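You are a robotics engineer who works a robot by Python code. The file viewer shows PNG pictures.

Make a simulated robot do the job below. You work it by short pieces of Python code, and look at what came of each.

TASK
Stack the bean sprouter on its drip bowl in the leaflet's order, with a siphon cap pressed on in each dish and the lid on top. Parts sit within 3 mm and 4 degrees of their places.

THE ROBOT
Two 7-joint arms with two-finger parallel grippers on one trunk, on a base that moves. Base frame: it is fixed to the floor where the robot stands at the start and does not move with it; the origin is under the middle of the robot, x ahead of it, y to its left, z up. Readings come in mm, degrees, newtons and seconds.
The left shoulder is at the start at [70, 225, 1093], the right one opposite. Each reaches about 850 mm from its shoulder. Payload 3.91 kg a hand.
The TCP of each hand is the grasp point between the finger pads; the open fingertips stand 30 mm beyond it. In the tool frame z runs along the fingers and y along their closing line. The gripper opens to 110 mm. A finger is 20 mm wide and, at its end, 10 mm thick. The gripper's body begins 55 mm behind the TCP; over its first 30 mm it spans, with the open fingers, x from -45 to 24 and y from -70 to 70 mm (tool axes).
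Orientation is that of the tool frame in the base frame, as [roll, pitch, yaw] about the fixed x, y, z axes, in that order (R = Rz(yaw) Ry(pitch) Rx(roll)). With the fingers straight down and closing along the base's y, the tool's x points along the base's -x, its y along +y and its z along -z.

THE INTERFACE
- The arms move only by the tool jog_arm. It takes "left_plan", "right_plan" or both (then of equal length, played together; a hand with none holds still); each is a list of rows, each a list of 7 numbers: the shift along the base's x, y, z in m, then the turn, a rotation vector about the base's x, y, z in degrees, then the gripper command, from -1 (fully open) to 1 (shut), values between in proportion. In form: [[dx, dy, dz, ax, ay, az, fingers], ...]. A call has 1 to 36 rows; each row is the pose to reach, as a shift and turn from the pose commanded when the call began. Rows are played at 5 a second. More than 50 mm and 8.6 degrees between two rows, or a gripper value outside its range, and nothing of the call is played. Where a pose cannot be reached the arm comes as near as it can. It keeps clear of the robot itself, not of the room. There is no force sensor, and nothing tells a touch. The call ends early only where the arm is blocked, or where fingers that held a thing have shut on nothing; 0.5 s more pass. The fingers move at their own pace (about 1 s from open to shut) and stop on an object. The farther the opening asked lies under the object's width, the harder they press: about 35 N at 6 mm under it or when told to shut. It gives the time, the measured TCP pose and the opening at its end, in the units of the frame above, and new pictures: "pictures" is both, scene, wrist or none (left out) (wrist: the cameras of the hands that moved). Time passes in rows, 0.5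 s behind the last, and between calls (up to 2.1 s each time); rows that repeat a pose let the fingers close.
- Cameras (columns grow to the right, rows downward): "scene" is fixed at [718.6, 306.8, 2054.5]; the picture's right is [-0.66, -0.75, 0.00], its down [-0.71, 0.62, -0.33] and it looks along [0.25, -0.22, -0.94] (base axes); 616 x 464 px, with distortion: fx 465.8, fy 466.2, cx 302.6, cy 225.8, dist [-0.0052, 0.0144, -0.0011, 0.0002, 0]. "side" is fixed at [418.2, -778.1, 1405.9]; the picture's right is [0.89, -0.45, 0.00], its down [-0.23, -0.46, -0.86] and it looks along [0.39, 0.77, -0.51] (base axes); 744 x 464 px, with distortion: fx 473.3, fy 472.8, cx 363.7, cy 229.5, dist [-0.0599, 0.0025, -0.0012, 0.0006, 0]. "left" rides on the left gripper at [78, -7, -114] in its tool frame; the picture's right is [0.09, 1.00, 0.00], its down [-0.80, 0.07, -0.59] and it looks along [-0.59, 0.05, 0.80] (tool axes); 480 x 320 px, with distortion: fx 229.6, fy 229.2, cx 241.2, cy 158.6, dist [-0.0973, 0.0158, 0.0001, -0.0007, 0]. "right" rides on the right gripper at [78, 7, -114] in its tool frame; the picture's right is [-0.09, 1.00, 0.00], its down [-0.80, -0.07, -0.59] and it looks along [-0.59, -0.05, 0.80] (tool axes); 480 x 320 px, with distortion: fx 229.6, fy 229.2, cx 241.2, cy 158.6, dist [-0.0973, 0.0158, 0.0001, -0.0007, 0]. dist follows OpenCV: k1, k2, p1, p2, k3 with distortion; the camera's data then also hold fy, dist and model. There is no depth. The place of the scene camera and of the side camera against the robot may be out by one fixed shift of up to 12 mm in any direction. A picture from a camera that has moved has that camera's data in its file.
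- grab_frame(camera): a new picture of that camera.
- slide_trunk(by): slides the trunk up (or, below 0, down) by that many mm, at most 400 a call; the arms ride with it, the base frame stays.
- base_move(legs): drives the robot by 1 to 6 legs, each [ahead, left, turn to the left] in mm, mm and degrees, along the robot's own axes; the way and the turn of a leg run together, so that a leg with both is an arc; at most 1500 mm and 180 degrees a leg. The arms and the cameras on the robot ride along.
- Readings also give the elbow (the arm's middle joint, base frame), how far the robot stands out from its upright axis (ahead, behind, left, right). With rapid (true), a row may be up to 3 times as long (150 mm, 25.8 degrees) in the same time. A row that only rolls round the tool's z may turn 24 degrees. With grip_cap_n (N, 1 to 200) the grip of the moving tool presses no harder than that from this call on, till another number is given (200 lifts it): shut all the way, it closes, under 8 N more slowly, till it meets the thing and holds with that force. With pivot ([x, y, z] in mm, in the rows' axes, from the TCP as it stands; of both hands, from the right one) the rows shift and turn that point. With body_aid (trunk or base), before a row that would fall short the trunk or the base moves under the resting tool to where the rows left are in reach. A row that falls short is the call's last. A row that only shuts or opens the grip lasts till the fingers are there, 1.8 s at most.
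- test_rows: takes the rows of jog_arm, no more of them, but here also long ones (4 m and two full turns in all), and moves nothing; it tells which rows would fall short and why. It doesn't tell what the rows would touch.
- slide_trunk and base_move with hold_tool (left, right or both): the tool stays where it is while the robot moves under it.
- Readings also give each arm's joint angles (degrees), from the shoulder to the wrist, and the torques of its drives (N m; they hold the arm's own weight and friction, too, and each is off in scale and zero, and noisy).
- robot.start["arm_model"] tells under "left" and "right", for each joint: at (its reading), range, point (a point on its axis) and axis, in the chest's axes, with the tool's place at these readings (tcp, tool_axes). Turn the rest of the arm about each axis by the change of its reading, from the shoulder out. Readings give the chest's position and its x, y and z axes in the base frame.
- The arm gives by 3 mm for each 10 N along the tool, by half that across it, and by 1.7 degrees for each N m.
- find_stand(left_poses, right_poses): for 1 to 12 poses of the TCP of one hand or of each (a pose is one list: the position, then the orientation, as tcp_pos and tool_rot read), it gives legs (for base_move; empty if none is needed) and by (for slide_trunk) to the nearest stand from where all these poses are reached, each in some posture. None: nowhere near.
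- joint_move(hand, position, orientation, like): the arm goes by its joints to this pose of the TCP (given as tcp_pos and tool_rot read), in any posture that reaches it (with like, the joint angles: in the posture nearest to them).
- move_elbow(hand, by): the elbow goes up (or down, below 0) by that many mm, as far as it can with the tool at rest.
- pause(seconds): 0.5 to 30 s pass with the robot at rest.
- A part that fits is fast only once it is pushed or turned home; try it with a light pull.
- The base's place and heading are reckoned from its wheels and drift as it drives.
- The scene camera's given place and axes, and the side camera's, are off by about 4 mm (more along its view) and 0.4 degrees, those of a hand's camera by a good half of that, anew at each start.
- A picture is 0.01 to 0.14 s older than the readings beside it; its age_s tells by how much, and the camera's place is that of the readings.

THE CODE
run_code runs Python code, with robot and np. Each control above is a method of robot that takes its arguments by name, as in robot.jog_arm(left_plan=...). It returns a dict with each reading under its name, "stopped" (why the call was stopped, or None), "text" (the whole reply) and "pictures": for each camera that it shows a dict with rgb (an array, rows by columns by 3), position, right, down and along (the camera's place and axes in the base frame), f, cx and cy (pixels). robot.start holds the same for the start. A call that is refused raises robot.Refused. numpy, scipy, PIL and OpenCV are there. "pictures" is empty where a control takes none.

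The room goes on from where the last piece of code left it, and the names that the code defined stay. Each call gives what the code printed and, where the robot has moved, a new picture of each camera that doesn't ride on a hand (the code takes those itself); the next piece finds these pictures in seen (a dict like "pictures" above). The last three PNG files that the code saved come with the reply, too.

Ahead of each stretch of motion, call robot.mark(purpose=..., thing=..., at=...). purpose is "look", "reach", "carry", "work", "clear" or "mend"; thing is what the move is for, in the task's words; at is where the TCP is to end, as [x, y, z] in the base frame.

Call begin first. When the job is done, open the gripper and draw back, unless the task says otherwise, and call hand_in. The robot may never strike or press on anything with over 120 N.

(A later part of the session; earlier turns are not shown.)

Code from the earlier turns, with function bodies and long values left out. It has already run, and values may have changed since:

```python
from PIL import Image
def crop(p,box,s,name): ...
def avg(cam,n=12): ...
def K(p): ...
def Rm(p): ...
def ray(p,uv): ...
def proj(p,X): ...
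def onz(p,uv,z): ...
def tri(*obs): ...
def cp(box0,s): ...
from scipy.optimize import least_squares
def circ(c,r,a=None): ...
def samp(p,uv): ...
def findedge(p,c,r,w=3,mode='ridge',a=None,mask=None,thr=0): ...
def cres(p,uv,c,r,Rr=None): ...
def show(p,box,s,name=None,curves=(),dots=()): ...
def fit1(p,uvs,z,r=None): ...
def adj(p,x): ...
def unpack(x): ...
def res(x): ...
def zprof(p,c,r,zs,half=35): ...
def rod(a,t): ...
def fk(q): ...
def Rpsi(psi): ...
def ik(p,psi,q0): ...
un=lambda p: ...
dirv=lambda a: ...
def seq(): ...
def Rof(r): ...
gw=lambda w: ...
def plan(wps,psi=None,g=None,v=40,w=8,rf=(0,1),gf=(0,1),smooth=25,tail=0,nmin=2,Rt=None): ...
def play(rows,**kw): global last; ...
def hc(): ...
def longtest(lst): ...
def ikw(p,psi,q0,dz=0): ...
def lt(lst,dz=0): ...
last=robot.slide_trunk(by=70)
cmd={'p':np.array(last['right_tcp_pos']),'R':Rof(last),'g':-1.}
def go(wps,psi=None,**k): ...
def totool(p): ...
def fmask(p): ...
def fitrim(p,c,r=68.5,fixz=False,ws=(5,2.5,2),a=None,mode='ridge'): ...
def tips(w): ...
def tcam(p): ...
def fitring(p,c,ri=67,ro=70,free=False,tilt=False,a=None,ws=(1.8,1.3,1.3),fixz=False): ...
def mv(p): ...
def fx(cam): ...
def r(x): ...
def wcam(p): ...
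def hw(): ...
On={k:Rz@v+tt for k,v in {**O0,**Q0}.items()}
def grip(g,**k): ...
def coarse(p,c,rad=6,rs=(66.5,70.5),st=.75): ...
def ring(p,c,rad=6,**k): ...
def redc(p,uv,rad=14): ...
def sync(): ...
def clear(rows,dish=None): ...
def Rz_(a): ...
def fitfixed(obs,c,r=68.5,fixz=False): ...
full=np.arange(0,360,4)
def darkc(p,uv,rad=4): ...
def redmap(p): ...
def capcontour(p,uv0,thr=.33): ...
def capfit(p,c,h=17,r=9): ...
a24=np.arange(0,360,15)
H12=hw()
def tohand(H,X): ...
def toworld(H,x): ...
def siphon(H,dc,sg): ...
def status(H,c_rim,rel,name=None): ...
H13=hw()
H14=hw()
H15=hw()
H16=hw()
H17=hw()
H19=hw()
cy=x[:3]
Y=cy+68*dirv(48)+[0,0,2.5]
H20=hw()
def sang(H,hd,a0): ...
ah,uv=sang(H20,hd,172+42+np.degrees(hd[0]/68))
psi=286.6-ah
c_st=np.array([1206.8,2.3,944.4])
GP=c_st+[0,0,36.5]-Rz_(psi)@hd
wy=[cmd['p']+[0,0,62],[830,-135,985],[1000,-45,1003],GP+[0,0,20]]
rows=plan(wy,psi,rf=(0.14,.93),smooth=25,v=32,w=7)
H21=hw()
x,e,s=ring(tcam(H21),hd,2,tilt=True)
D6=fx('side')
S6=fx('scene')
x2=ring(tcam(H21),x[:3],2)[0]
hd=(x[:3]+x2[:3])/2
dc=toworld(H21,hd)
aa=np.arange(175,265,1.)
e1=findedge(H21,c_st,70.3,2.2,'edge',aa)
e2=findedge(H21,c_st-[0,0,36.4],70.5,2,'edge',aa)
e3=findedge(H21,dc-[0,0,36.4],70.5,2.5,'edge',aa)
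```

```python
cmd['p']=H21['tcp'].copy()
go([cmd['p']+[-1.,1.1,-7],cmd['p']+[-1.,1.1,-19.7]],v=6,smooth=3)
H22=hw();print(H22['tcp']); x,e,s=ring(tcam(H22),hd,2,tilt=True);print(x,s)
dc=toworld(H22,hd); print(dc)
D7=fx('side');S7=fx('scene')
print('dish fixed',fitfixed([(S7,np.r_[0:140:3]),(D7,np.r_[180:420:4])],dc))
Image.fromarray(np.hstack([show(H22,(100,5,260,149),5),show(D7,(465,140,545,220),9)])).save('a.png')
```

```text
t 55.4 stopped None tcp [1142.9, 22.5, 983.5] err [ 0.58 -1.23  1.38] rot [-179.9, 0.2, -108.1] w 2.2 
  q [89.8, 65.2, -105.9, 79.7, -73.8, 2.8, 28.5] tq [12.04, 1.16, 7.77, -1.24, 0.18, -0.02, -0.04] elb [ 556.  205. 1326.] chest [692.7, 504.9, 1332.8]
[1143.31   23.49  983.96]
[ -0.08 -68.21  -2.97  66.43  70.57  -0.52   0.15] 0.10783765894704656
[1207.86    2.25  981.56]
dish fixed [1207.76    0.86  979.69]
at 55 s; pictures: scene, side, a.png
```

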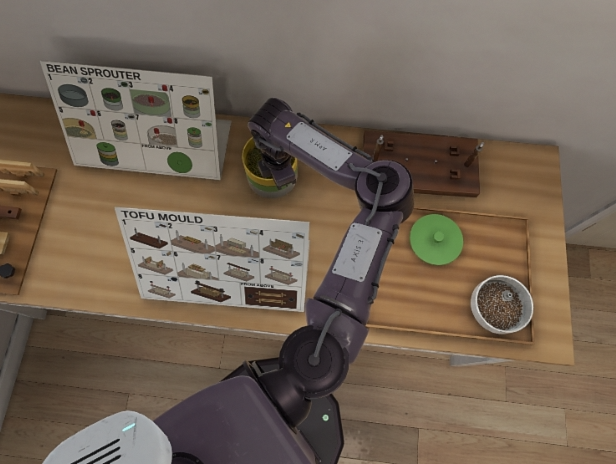

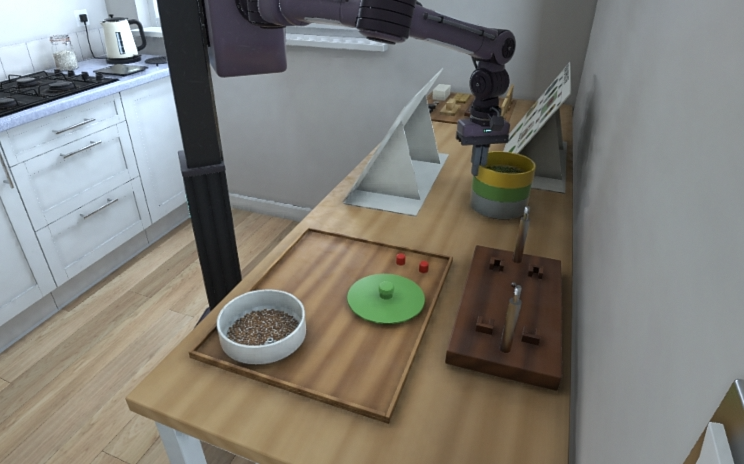

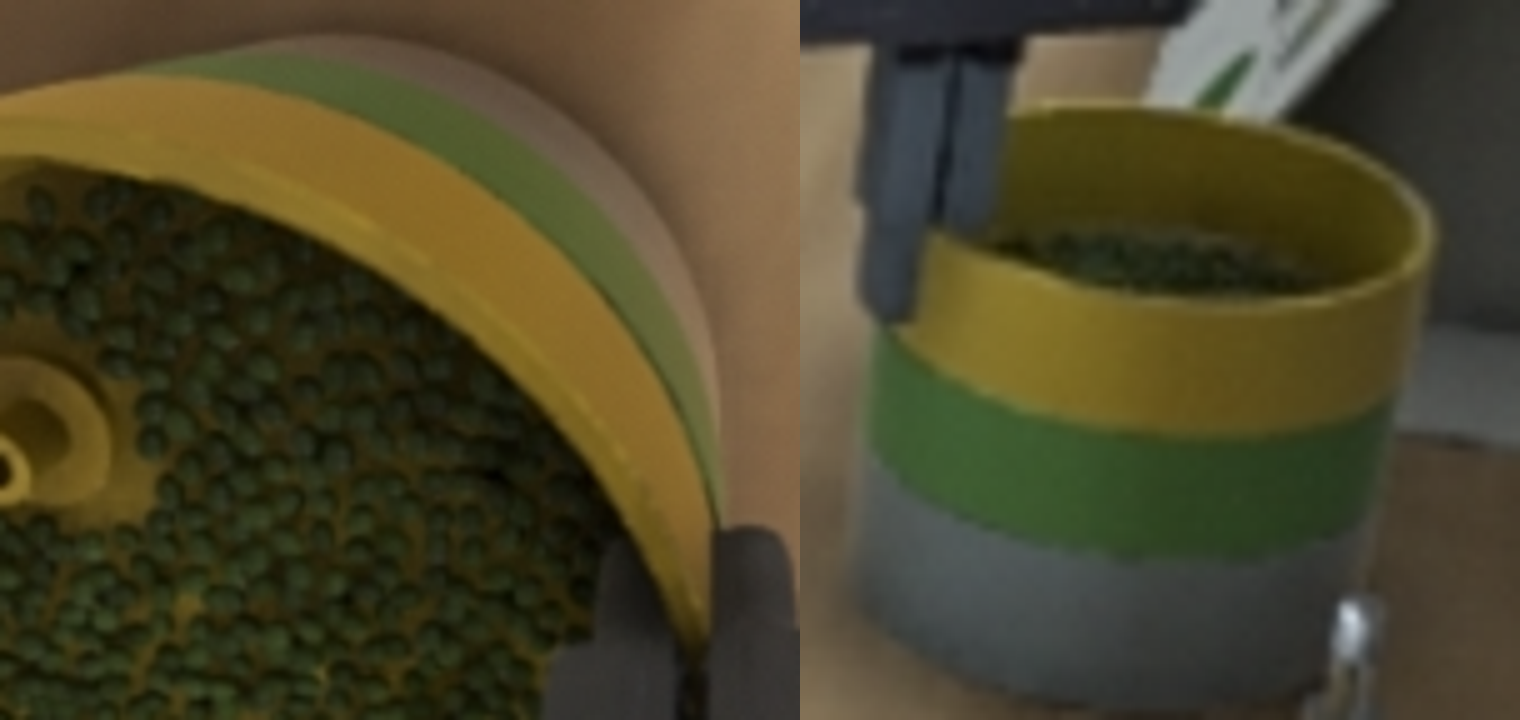

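```python
cmd['p']=H22['tcp']+[0,0,-.5]
robot.mark(purpose='clear',thing='yellow dish',at=(cmd['p']+[0,0,45]).tolist())
play([[-.0007,.0003,-.0007,0,0,0,1],[-.0007,.0003,-.0007,0,0,0,gw(26)]])
H23=hw()
assert last['right_gripper_width']>20
c2=np.array([856,-105.5,900.])
robot.mark(purpose='reach',thing='siphon cap',at=c2.tolist())
go([cmd['p']+[0,0,50],[1060,-25,1020],[930,-85,975],c2+[0,0,35]],80,g=gw(34),rf=(.15,.9),gf=(.25,1),smooth=16,v=35)
H24=hw();print(H24['tcp']);x,s=capfit(H24,[856,-105.5,881]);print(x,s)
show(H24,(160,50,320,180),7,'a.png',[circ([*x[:2],881],8.8,a24)])
S9,D9=fx('scene'),fx('side');cyf=fitfixed([(S9,full),(D9,full)],dc);print('dish fixed',cyf)
Image.fromarray(np.hstack([show(S9,(235,128,305,198),10),show(D9,(465,148,535,218),10)])).save('b.png')
```

```text
t 56.8 stopped None tcp [1139.6, 24.6, 981.9] err [-3.01  0.81 -0.86] rot [180.0, 0.3, -108.1] w 26.0 
  q [89.7, 65.3, -105.9, 79.8, -73.7, 2.8, 28.6] tq [12.15, 1.72, 7.99, -0.6, 0.19, -0.04, 0.02] elb [ 556.  204. 1326.] chest [692.9, 504.7, 1332.8]
t 60.0 stopped None tcp [853.1, -103.3, 933.0] err [-2.9  2.2 -2. ] rot [-179.8, 0.3, -100.3] w 34.5 
  q [93.6, 114.2, -117.7, 96.3, -65.5, -3.8, -12.6] tq [-0.42, 0.54, 8.15, 0.13, 0.04, -0.08, 0.02] elb [ 374.   33. 1318.] chest [689.1, 505.2, 1333.8]
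[ 853.87 -103.16  933.1 ]
[ 855.8  -105.59    8.48   17.19] 0.12497189175951515
dish fixed [1207.23    0.63  980.15]
at 60 s; pictures: scene, side, a.png, b.png
```

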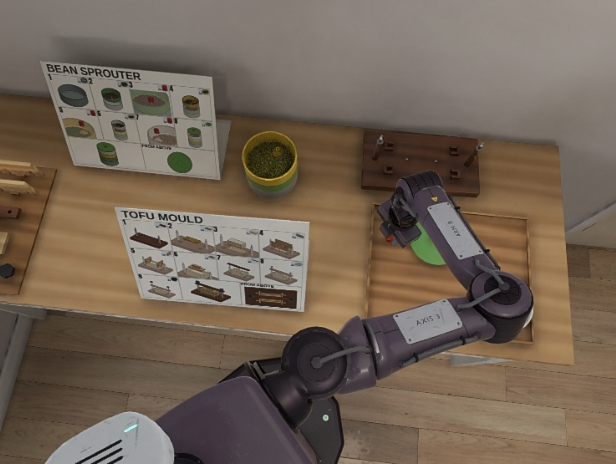

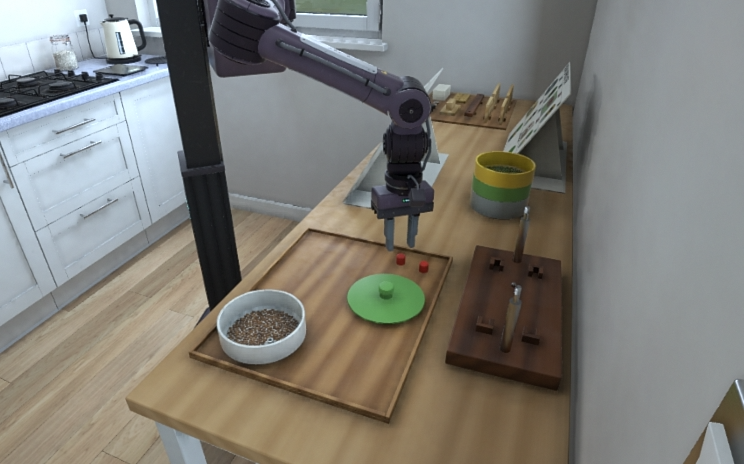

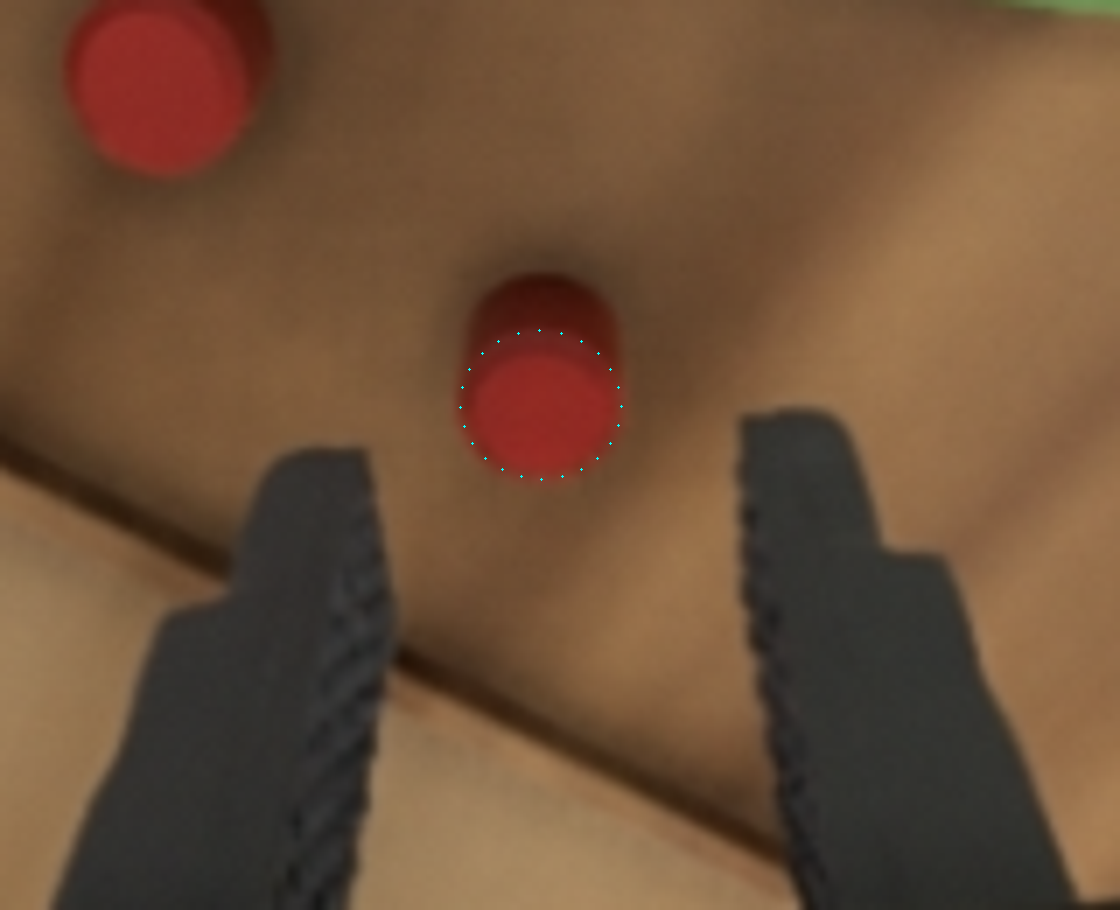

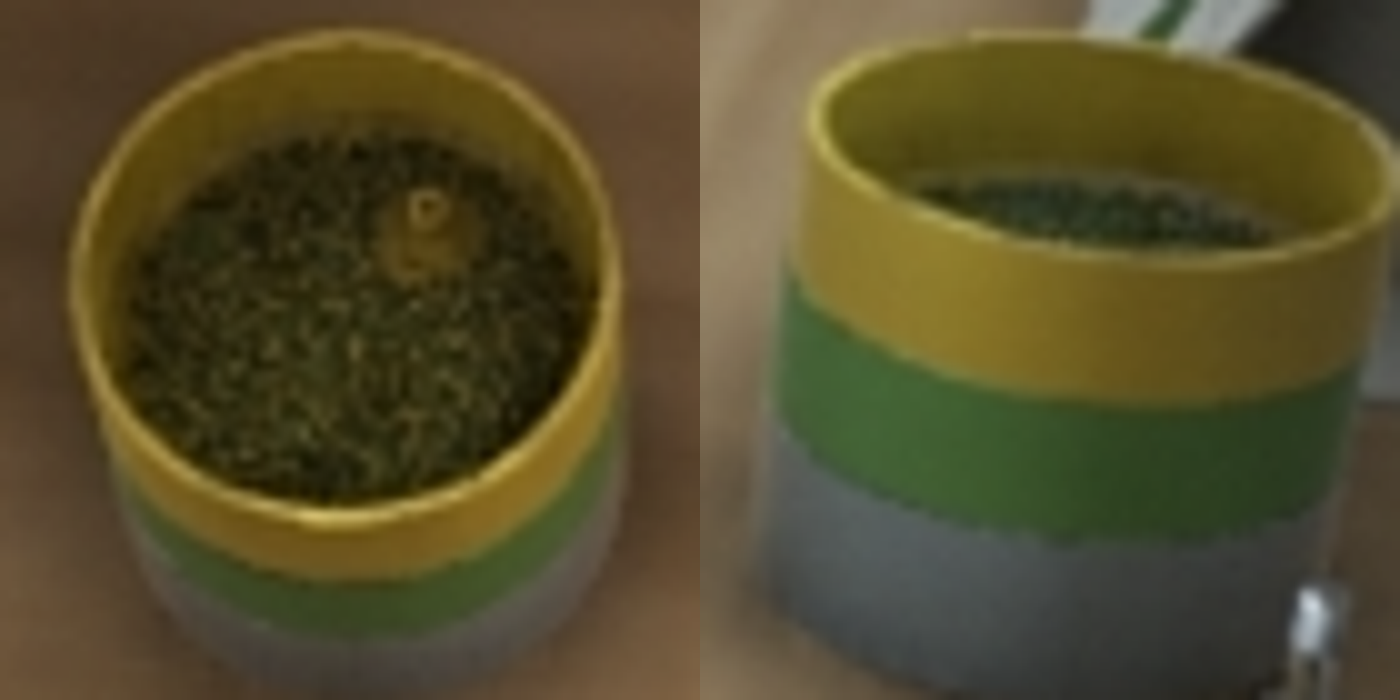

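```python
def pickcap(H,xy):
    cmd['p']=H['tcp'].copy()
    go([[xy[0],xy[1],899.5]],v=18)
    Ha=hw();zt=881-Ha['tcp'][2];xa,s=capfit(tcam(Ha),[0,0,zt]);print(Ha['tcp'],xa,s)
    grip(1)
    Hb=hw();zt=881-(Ha['tcp'][2]+Hb['tcp'][2])/2
    h=np.array([xa[0],-.05,zt-16.6]);print(Hb['tcp'],h)
    assert 15<last['right_gripper_width']<19
    return Hb,h
H25,hcap=pickcap(H24,x)
dy=np.array([1207.3,1.8,980.6]);sy=dy+36*dirv(286.6)-[0,0,21.5]
T=sy-Rz_(80)@hcap
robot.mark(purpose='carry',thing='siphon cap',at=(T-[0,0,13]).tolist())
cmd['p']=H25['tcp'].copy()
go([cmd['p']+[0,0,35],[980,-80,990],[1100,-55,1036],T+[0,0,35]],80,smooth=25,v=35)
H26=hw();print(H26['tcp'])
c_rim,S_,e=siphon(H26,dy,sy)
print('cap',toworld(H26,hcap),'delta',S_-toworld(H26,hcap))
show(H26,(100,0,380,190),5,'a.png',[],[e])
cv=[circ(toworld(H26,hcap),8.8,a24),circ(toworld(H26,hcap+[0,0,16.6]),8.8,a24),circ(S_,5,a24),circ(S_-[0,0,13],10,a24)]
show(H26,(205,70,275,150),14,'b.png',cv)
```

```text
t 61.5 stopped None tcp [856.6, -107.4, 900.7] err [ 0.8  -1.81  1.2 ] rot [-179.9, 0.4, -100.0] w 34.5 
  q [92.9, 109.8, -124.3, 92.4, -58.3, -1.9, -12.4] tq [0.96, -0.08, 7.22, -0.44, 0.12, 0.04, 0.0] elb [ 384.   52. 1318.] chest [688.9, 505.3, 1333.9]
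[ 856.97 -107.62  901.16] [ 0.18  0.76  8.39 17.65] 0.18476221546931398
t 62.9 stopped None tcp [856.2, -107.4, 900.5] err [ 0.4  -1.81  1.  ] rot [179.9, 0.4, -99.9] w 17.2 
  q [92.9, 109.8, -124.3, 92.3, -58.3, -1.9, -12.4] tq [0.22, 0.67, 7.37, -0.25, 0.16, 0.0, -0.05] elb [ 388.   53. 1315.] chest [689.0, 505.3, 1333.8]
[ 856.58 -107.62  900.98] [  0.18  -0.05 -36.67]
t 67.0 stopped None tcp [1217.3, -31.8, 1027.9] err [-0.2   1.07 -2.87] rot [-179.8, 0.3, -99.9] w 17.2 
  q [95.9, 47.3, -115.4, 45.9, -77.0, 17.6, 5.2] tq [16.53, 0.24, 5.86, -2.63, 0.16, 0.03, -0.03] elb [ 648.  218. 1345.] chest [693.4, 503.8, 1331.1]
[1218.45  -31.56 1028.13]
rim [1207.21    2.96  980.14   66.49   70.51    0.      0.  ] 0.19451243440582794
siphon [1217.21  -31.95  958.64] r 36.31776706379224 ang -74.01211507985894
cap [1218.66  -31.23  991.46] delta [ -1.44  -0.72 -32.81]
at 67 s; pictures: scene, side, a.png, b.png
```

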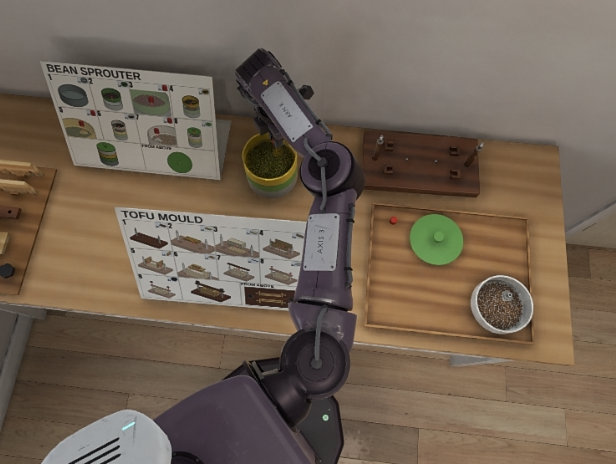

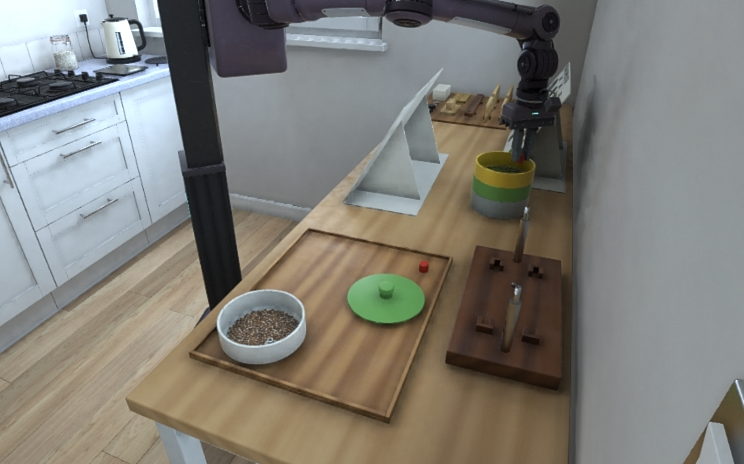

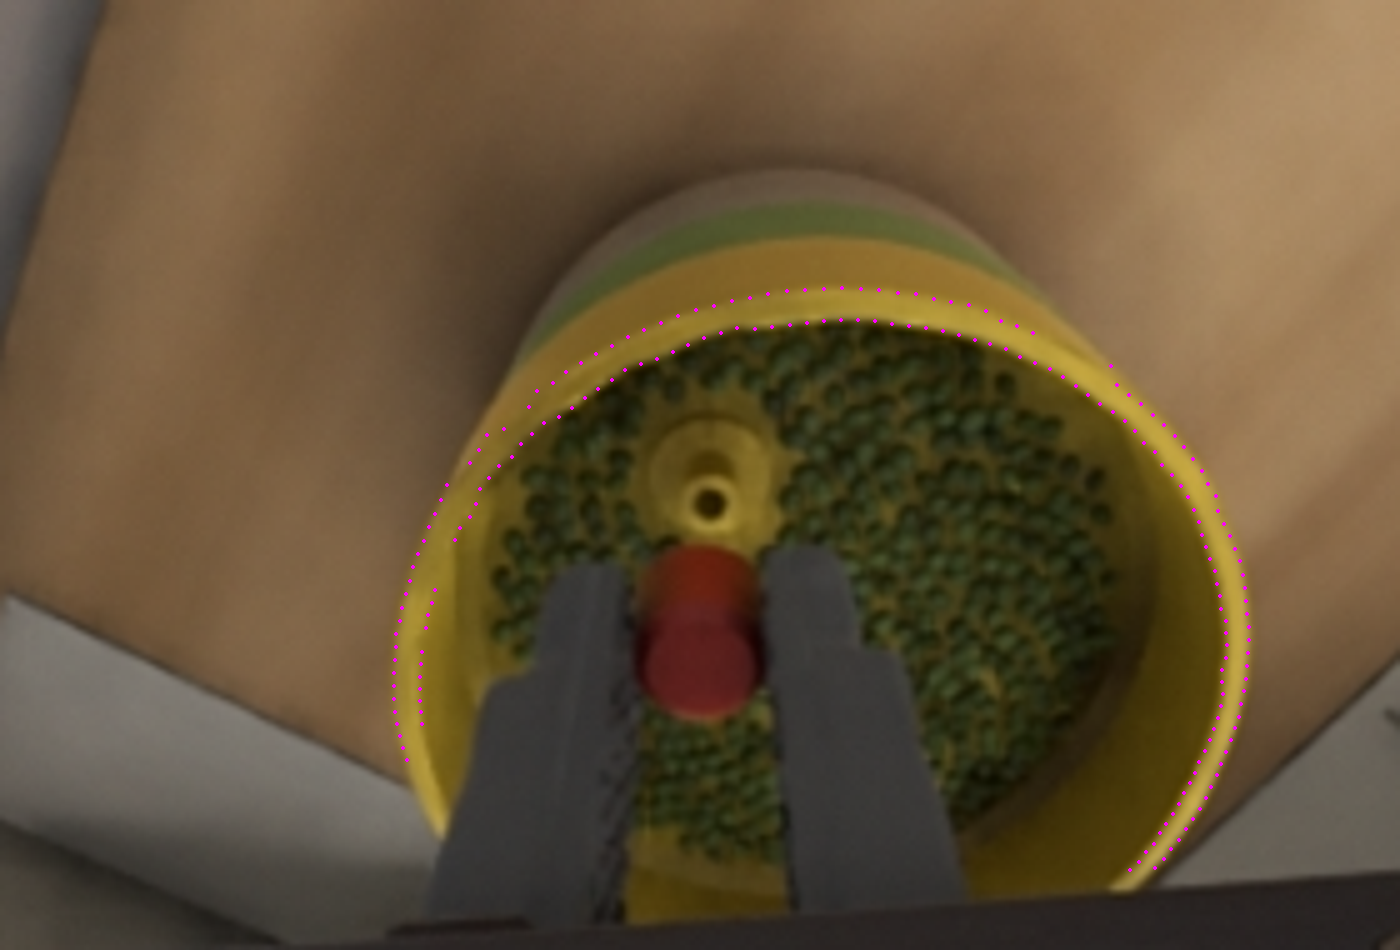

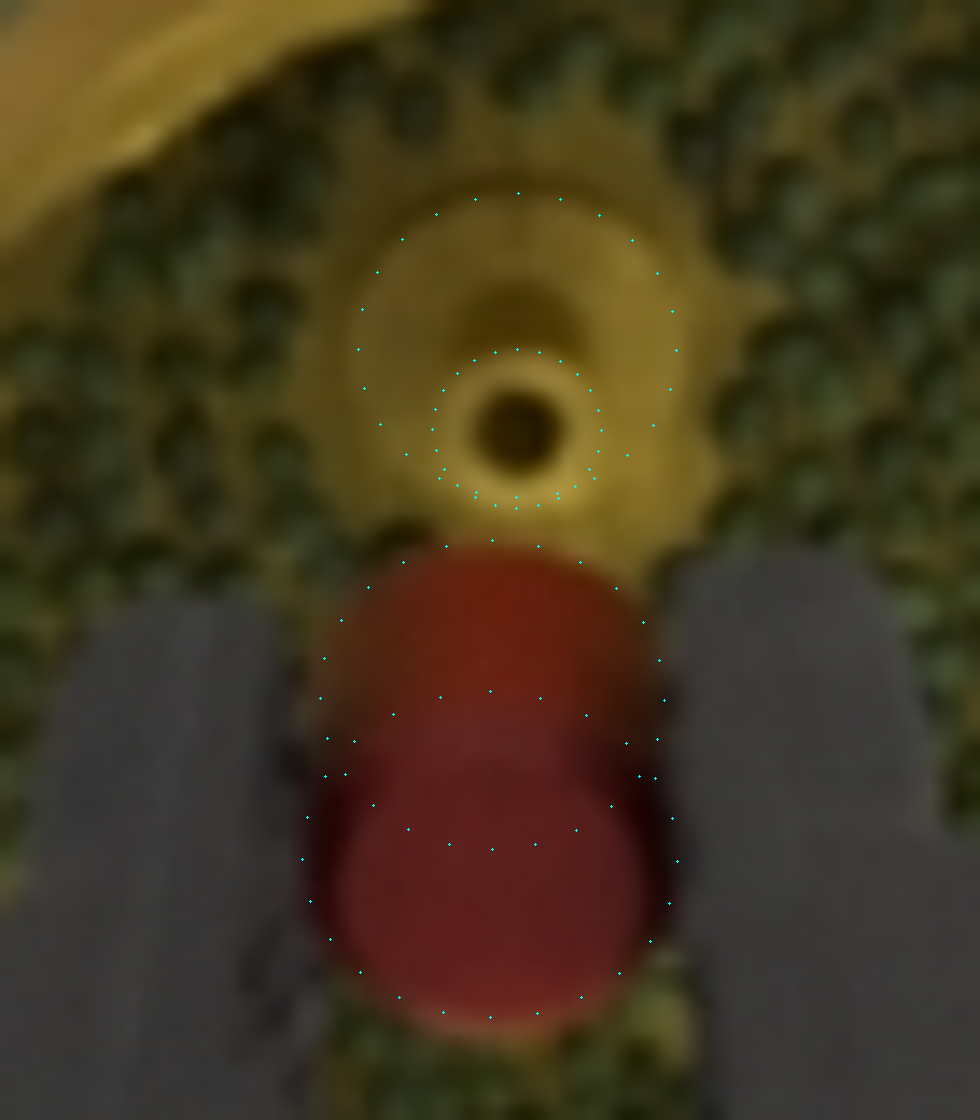

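```python
hcap[0]=.5
rel=S_-c_rim
d=S_-toworld(H26,hcap)
cmd['p']=H26['tcp'].copy()
go([cmd['p']+d+[0,0,2.7]],v=15)
H27=hw();d,im=status(H27,c_rim,rel,'a.png')
```

```text
t 68.3 stopped None tcp [1217.5, -33.5, 997.2] err [ 0.55 -0.91 -0.81] rot [-179.8, 0.3, -100.0] w 17.2 
  q [92.0, 46.5, -115.0, 44.1, -73.7, 17.9, 5.3] tq [16.17, 1.18, 5.69, -2.69, 0.18, -0.04, 0.02] elb [ 655.  218. 1333.] chest [693.5, 503.9, 1331.1]
tcp [1218.19  -33.91  997.79] rim [1207.6     2.51  979.23] 0.19 siphon-cap [-0.84  0.85 -3.39]
at 68 s; pictures: scene, side, a.png
```

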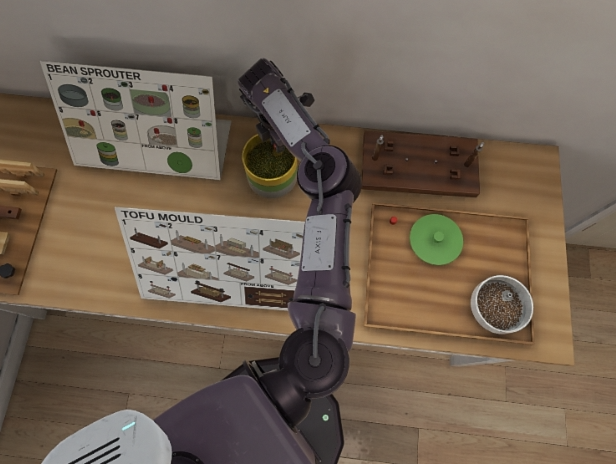

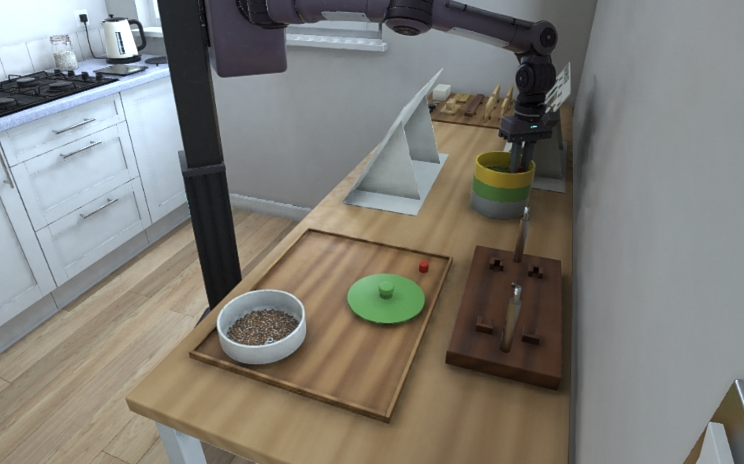

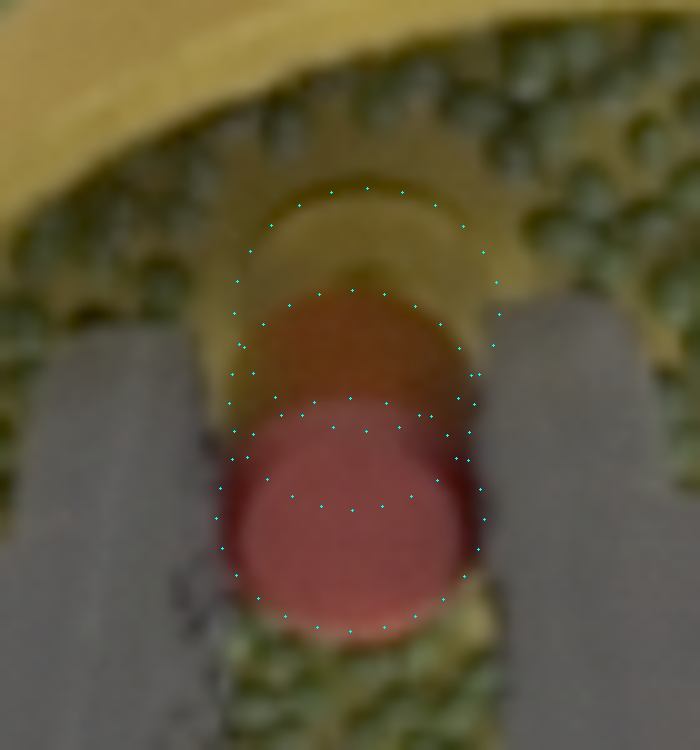

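```python
cmd['p']=H27['tcp'].copy()
go([cmd['p']+[d[0],d[1],-1.8]],v=5)
H28=hw();d,im=status(H28,c_rim,rel)
def press(H,d):
    cmd['p']=H['tcp'].copy()
    robot.mark(purpose='work',thing='siphon cap',at=(cmd['p']+d+[0,0,-13]).tolist())
    go([cmd['p']+[d[0]*.7,d[1]*.7,-2],cmd['p']+[d[0]*.7,d[1]*.7,d[2]-13-8]],v=5,smooth=2)
    return hw()
if np.hypot(*d[:2])<.65:
    H29=press(H28,d);d,im=status(H29,c_rim,rel,'a.png')
```

```text
t 69.0 stopped None tcp [1215.3, -33.1, 997.2] err [-2.05 -0.05  1.21] rot [-179.8, 0.3, -100.0] w 17.2 
  q [91.9, 47.2, -114.7, 45.3, -73.6, 17.3, 5.8] tq [16.5, 0.97, 5.68, -2.68, 0.07, 0.08, -0.05] elb [ 649.  219. 1332.] chest [693.5, 503.8, 1331.1]
tcp [1215.84  -32.11  996.86] rim [1207.16    3.28  980.09] 0.19 siphon-cap [ 1.06 -0.15 -1.6 ]
at 69 s; pictures: scene, side
```

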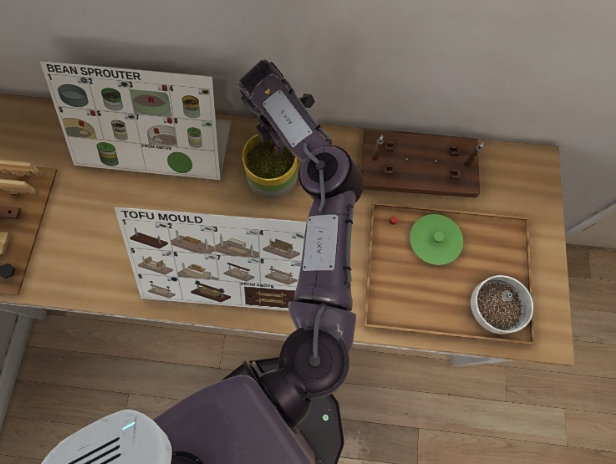

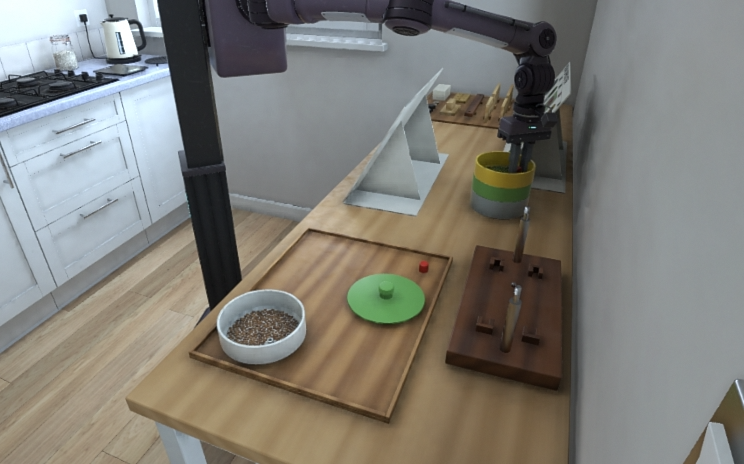

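```python
cmd['p']=H28['tcp'].copy()
robot.mark(purpose='work',thing='siphon cap',at=(cmd['p']+d+[0,0,-13]).tolist())
play([[.0007,-.0001,-.0007,0,0,0,1],[.0007,-.0001,-.003,0,0,0,1],[.0007,-.0001,-.007,0,0,0,1]])
H29=hw();d,im=status(H29,c_rim,rel,'a.png')
if d[2]>3:
    H30=press(H29,d*[0,0,1]);d,im=status(H30,c_rim,rel,'a.png')
```

```text
t 69.9 stopped None tcp [1215.6, -33.6, 991.1] err [-0.94 -1.39  1.24] rot [-179.8, 0.3, -100.0] w 17.2 
  q [90.9, 46.5, -114.7, 43.9, -72.8, 17.8, 5.5] tq [16.23, 0.65, 5.26, -2.93, 0.14, -0.01, -0.04] elb [ 652.  222. 1327.] chest [693.4, 503.7, 1331.1]
tcp [1216.51  -33.05  991.29] rim [1206.91    3.06  981.07] 0.2 siphon-cap [0.14 0.52 4.94]
t 71.3 stopped None tcp [1216.0, -32.0, 983.3] err [-0.51  1.05  8.06] rot [-179.7, 0.2, -100.2] w 17.2 
  q [89.3, 45.3, -114.7, 41.8, -71.8, 18.4, 5.3] tq [7.19, -0.56, 2.82, -0.38, 0.74, 0.48, -0.07] elb [ 658.  220. 1319.] chest [691.0, 506.8, 1332.6]
tcp [1216.42  -32.14  983.59] rim [1206.83    3.32  980.55] 0.11 siphon-cap [ 0.09 -0.05 12.13]
at 71 s; pictures: scene, side, a.png
```

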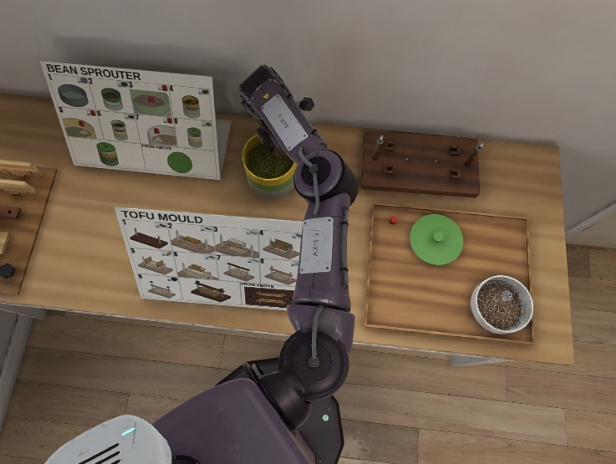

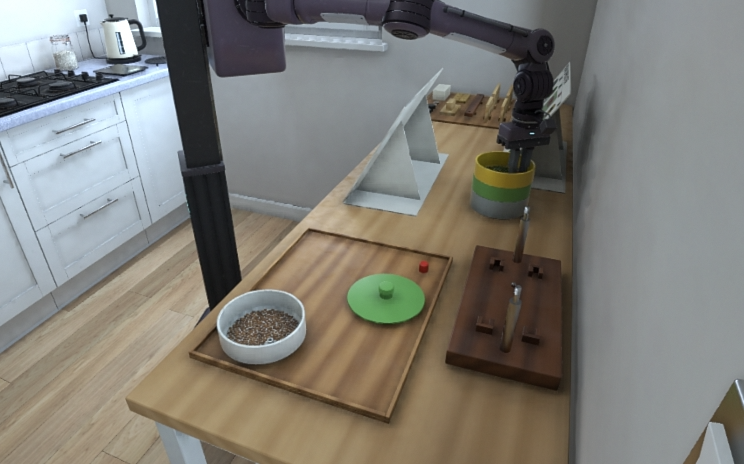

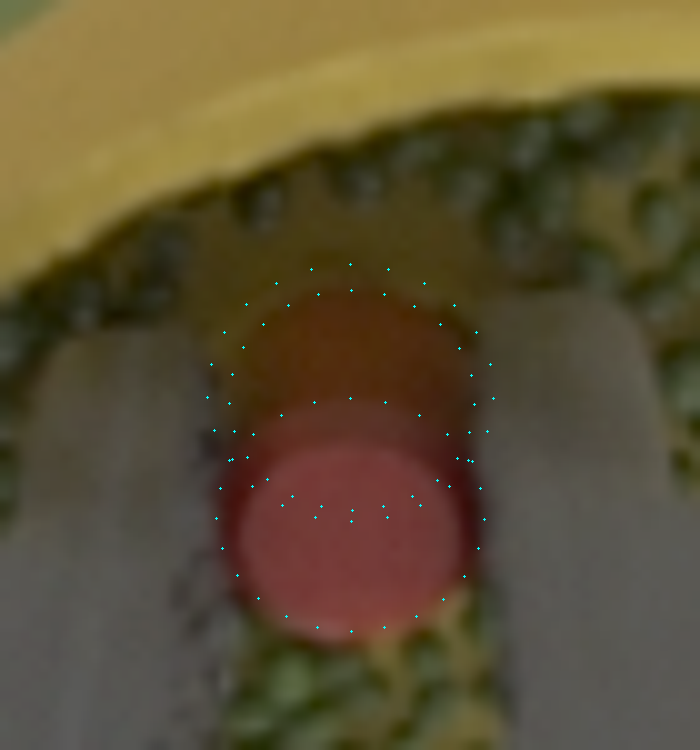

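```python
go([cmd['p']+[0,0,10.5]],v=5)
H31=hw();d,im=status(H31,c_rim+[0,0,2],rel)
Image.fromarray(np.vstack([show(H,(100,30,380,150),5) for H in(H30,H31)])).save('a.png')
```

```text
t 72.6 stopped None tcp [1215.6, -33.5, 985.4] err [-0.91 -0.45 -0.34] rot [-179.9, 0.1, -99.9] w 17.2 
  q [90.1, 46.4, -114.3, 43.8, -72.3, 17.4, 5.6] tq [16.93, 1.41, 5.54, -2.76, -0.05, -0.02, 0.01] elb [ 654.  220. 1324.] chest [693.5, 504.8, 1332.2]
tcp [1216.31  -33.86  985.37] rim [1206.54    1.82  982.32] 0.13 siphon-cap [-0.    0.19 12.11]
at 73 s; pictures: scene, side, a.png
```

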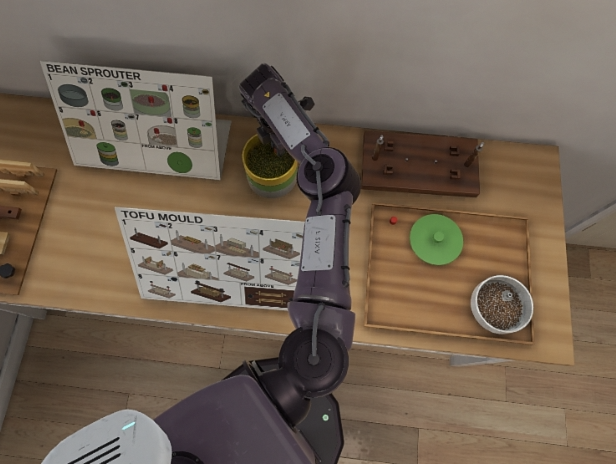

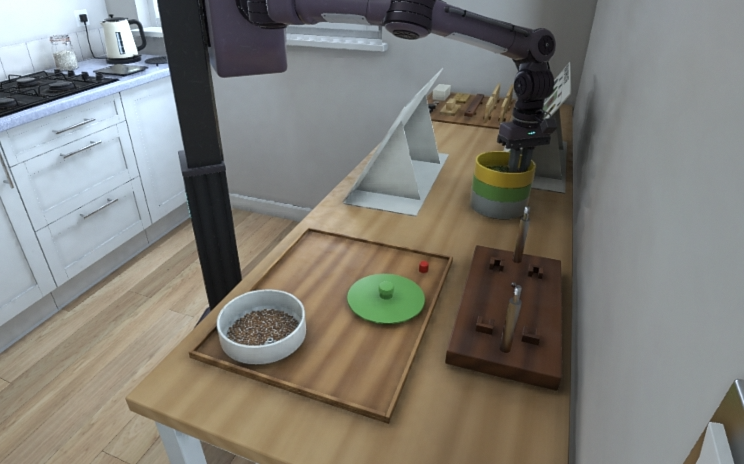

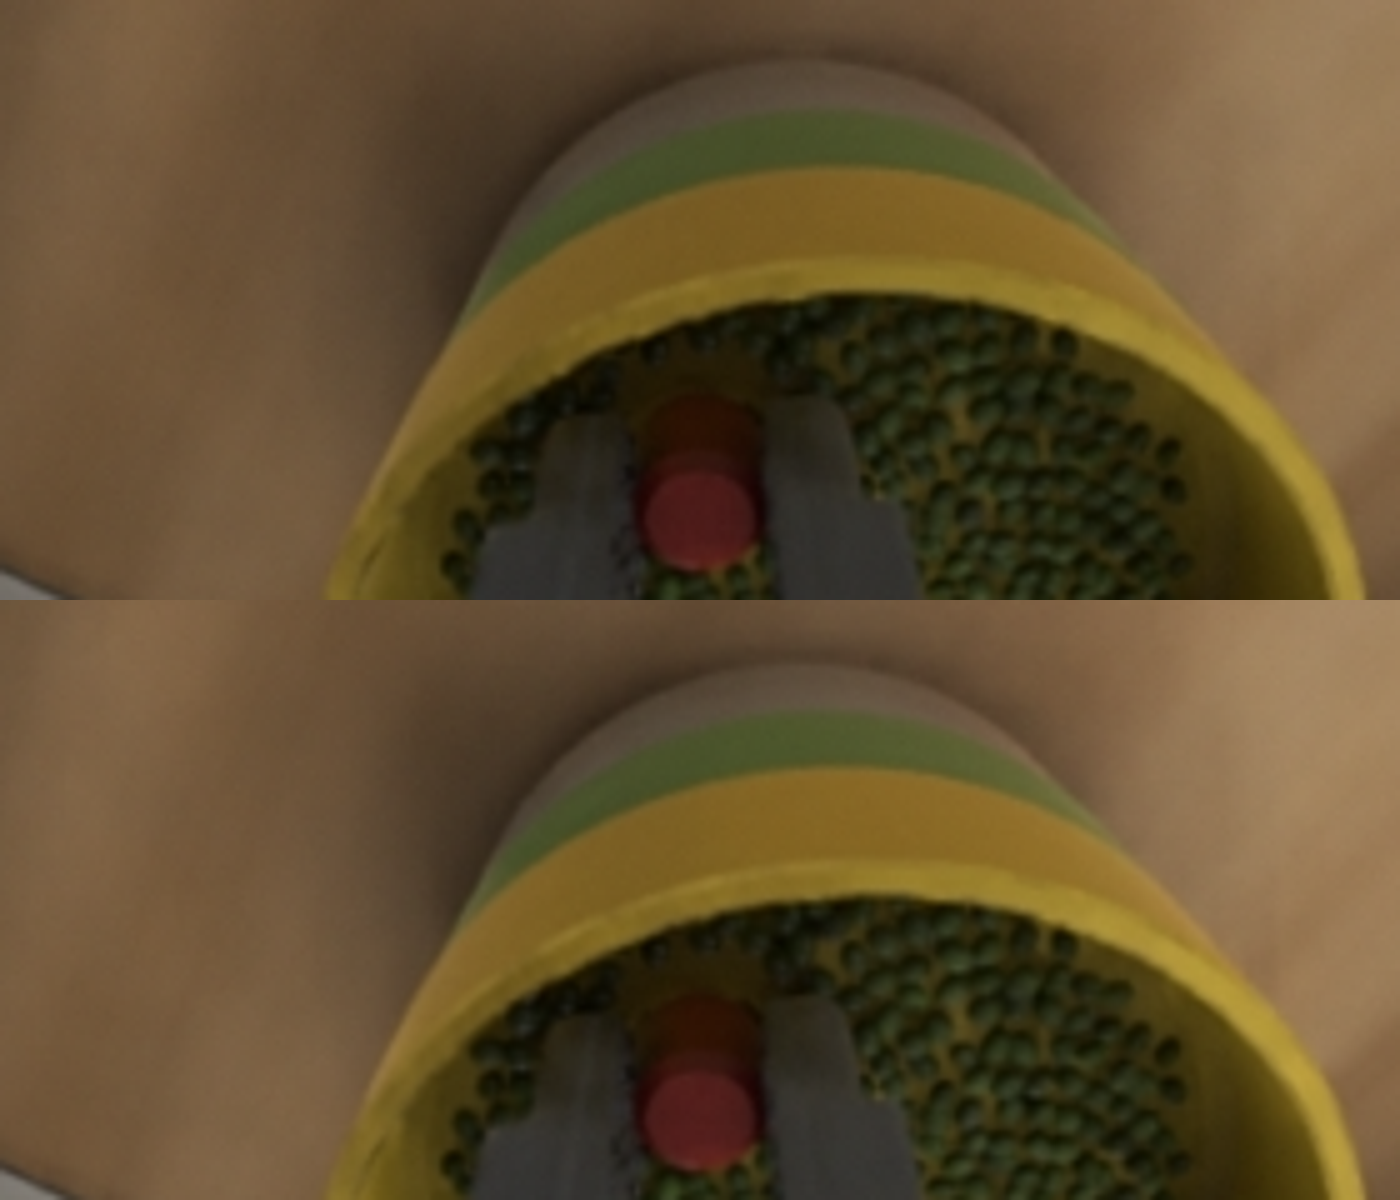

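```python
S7,D7=fx('scene'),fx('side');print('lifted',fitfixed([(S7,np.r_[20:200:3]),(D7,np.r_[40:250:4])],cyf+[0,0,2]),'before',fitfixed([(S9,np.r_[20:200:3]),(D9,np.r_[40:250:4])],cyf))
cmd['p']=H31['tcp'].copy()
go([cmd['p']+[0,.7,-3],cmd['p']+[0,.7,-13]],v=5,smooth=2)
H32=hw();d,im=status(H32,c_rim,rel,'a.png')
```

```text
lifted [1207.02    0.15  981.21] before [1207.34    0.54  980.2 ]
t 73.7 stopped None tcp [1215.9, -32.2, 982.0] err [-0.41  0.96  9.63] rot [-179.6, 0.2, -100.2] w 17.3 
  q [89.1, 45.4, -114.3, 41.9, -71.7, 17.9, 5.4] tq [6.41, -1.12, 2.69, -0.04, 0.55, 0.73, -0.07] elb [ 658.  221. 1322.] chest [690.8, 507.4, 1332.5]
tcp [1216.61  -32.01  982.76] rim [1206.94    3.2   980.6 ] 0.2 siphon-cap [-0.11 -0.22 13.01]
at 74 s; pictures: scene, side, a.png
```

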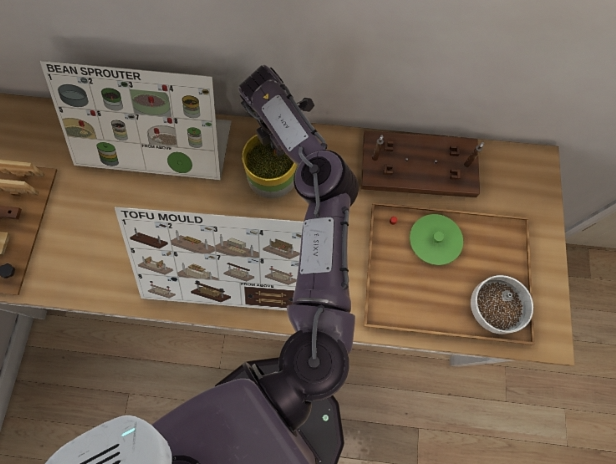

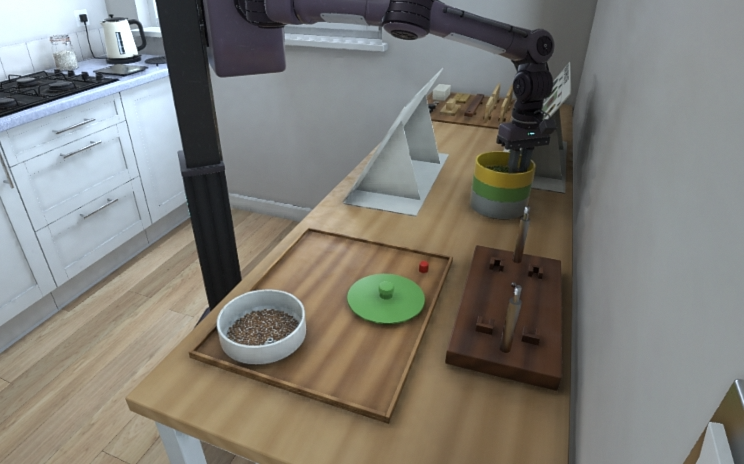

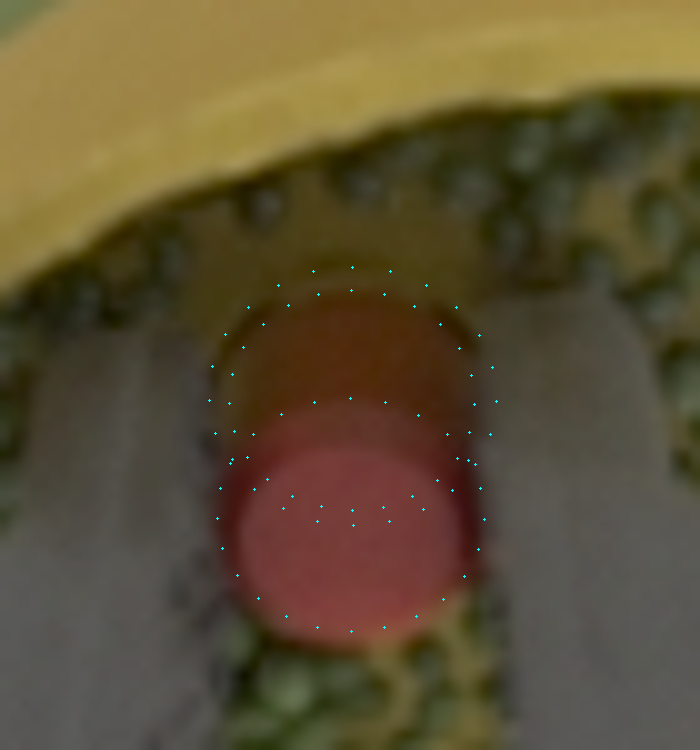

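```python
def shift(A,B_,box):
    yy,xx=np.mgrid[box[1]:box[3],box[0]:box[2]];uv=np.stack([xx,yy],-1).astype(float);a=samp(A,uv)
    f=least_squares(lambda x:(samp(B_,uv+x[:2])*x[2]+x[3]-a).ravel(),[0.01,0.01,1,0],diff_step=None);return f.x[:2]
def capedge(H):
    t=tcam(H);s=np.arange(5,14,.05);a=np.linspace(-35,35,15)
    v=np.array([samp(t,proj(t,circ([0,0,-20],r,a))).mean(0) for r in s]);q=(v[:,0]-v[:,1]);q=(q-q[-10:].mean())/(q[:10].mean()-q[-10:].mean());return s[np.argmax(q<.5)]
for n,H in (('12',H12),('13',H13),('14',H14),('15',H15),('16',H16),('17',H17),('27',H27),('29',H29),('30',H30),('31',H31),('32',H32)): print(n,round(capedge(H),2))
for A,B_ in((H30,H31),(H30,H32),(H29,H30)):
    print('cap',shift(A,B_,(230,138,250,147)),'seeds',shift(A,B_,(275,95,300,125)),'rim',shift(A,B_,(235,82,275,93)),'finger',shift(A,B_,(256,104,272,118)))
g=lambda H:dict(H,rgb=(255*(H['rgb']/255.)**.6).astype(np.uint8))
Image.fromarray(np.hstack([show(g(H),(215,85,265,155),10) for H in(H30,H31,H32)])).save('a.png')
```

```text
12 8.85
13 8.65
14 8.75
15 8.75
16 8.85
17 8.85
27 10.05
29 10.0
30 10.25
31 10.2
32 10.55
cap [ 0.01 -0.09] seeds [-0.05  0.  ] rim [0.52 0.5 ] finger [-0.06 -0.02]
cap [0.13 0.35] seeds [0.28 0.21] rim [ 0.23 -0.01] finger [0.04 0.31]
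cap [-0.36 -0.33] seeds [ 0.13 -3.15] rim [0.14 3.4 ] finger [1.43 2.35]
at 74 s; pictures: a.png
```

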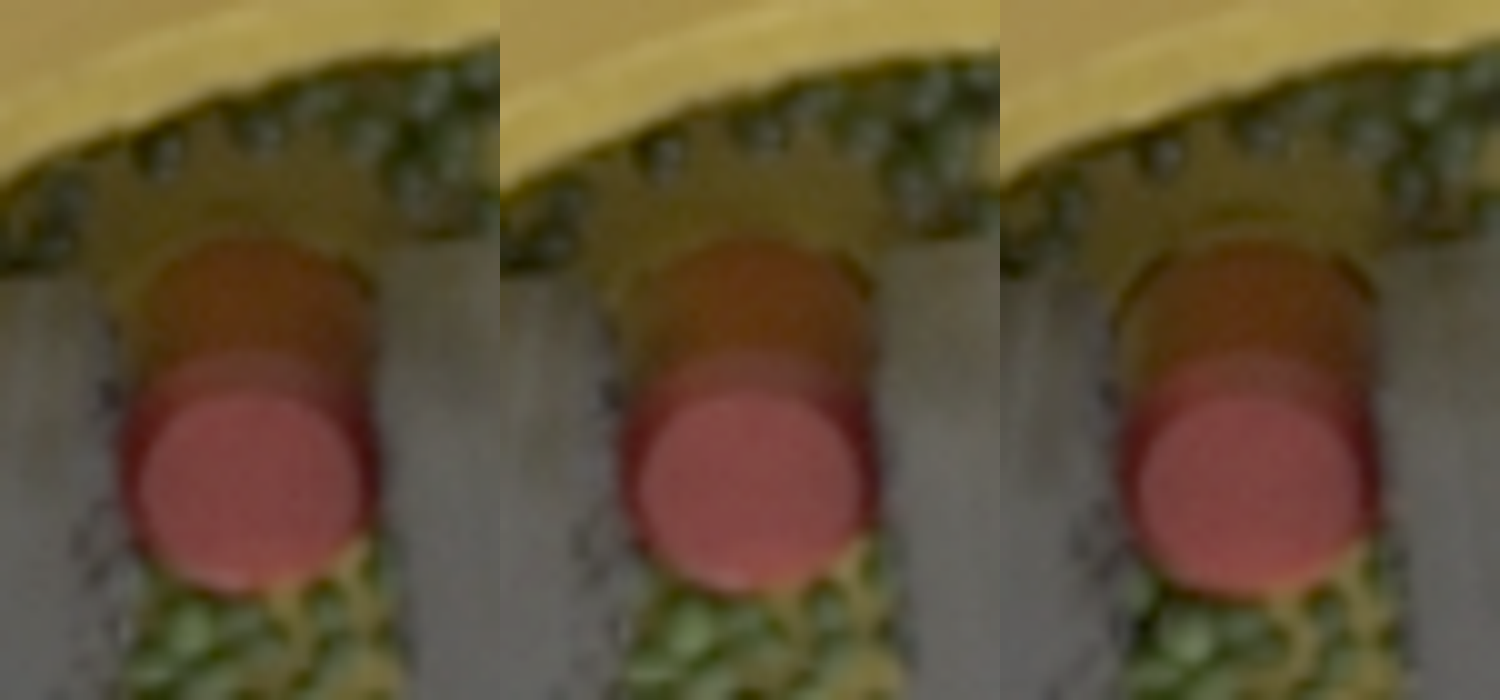

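```python
robot.mark(purpose='clear',thing='siphon cap',at=(H32['tcp']+[0,0,50]).tolist())
play([[0,0,.0045,0,0,0,1],[0,0,.0085,0,0,0,1],[0,0,.0085,0,0,0,gw(25)]])
H33=hw();assert last['right_gripper_width']>21
cmd['p']=H33['tcp'].copy()
cw=np.array([544.4,-186.5,907]);W=cw+68*dirv(35.15)+[0,0,2.5]
robot.mark(purpose='reach',thing='white dish',at=W.tolist())
wy=[cmd['p']+[0,0,52],[1120,-50,1030],[1000,-75,1005],[800,-110,975],W+[0,0,50]]
rows=plan(wy,-54.85,rf=(.1,.97),smooth=14,v=38);print(clear(rows))
go(wy,-54.85,rf=(.1,.97),smooth=14,v=38)
H34=hw();print(H34['tcp'])
x,e,s=ring(H34,cw,5);print(x,s,cw)
show(H34,(0,0,480,200),3,'a.png',[],[e])
S9,D9=fx('scene'),fx('side');cyf=fitfixed([(S9,full),(D9,full)],cyf);print('dish fixed',cyf)
Image.fromarray(np.hstack([show(S9,(235,128,305,198),10),show(D9,(468,148,538,218),10)])).save('b.png')
```

```text
t 75.0 stopped None tcp [1215.5, -32.2, 979.6] err [-0.81  0.96 -1.27] rot [-179.9, 0.1, -100.0] w 25.3 
  q [89.4, 46.3, -113.9, 43.7, -71.9, 17.1, 5.9] tq [16.41, 1.46, 5.35, -2.85, 0.08, 0.05, -0.06] elb [ 656.  222. 1320.] chest [693.0, 505.1, 1331.4]
[[ 796  468  987  160]
 [ 796  468 1008  160]
 [ 787  463 1032  154]
 [ 757  444 1031  136]
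 [ 728  426 1030  120]
 [ 698  408 1027  106]
 [ 669  391 1020   94]
 [ 639  373 1013   84]
 [ 610  356 1006   75]
 [ 581  337 1000   71]
 [ 551  319  995   76]
 [ 522  300  990   89]
 [ 493  282  985  108]
 [ 464  263  980  131]
 [ 435  245  975  158]
 [ 405  226  972  188]
 [ 376  208  970  220]
 [ 346  190  967  254]
 [ 316  171  964  290]
 [ 287  153  962  319]
 [ 269  142  960  336]
 [ 263  138  959  342]]
t 79.8 stopped None tcp [598.0, -147.0, 959.0] err [-2.    0.35 -0.5 ] rot [-180.0, 0.1, 125.1] w 25.3 
  q [76.6, 139.8, -115.0, 88.5, -56.3, 11.1, 90.2] tq [-8.86, 4.37, 7.24, -2.61, -0.02, 0.11, -0.07] elb [ 356.  -96. 1374.] chest [690.4, 503.8, 1332.0]
[ 598.25 -146.54  959.18]
[ 544.07 -186.61  906.81   66.44   70.56    0.      0.  ] 0.10228318101310362 [ 544.4 -186.5  907. ]
dish fixed [1207.28    0.93  980.19]
at 80 s; pictures: scene, side, a.png, b.png
```

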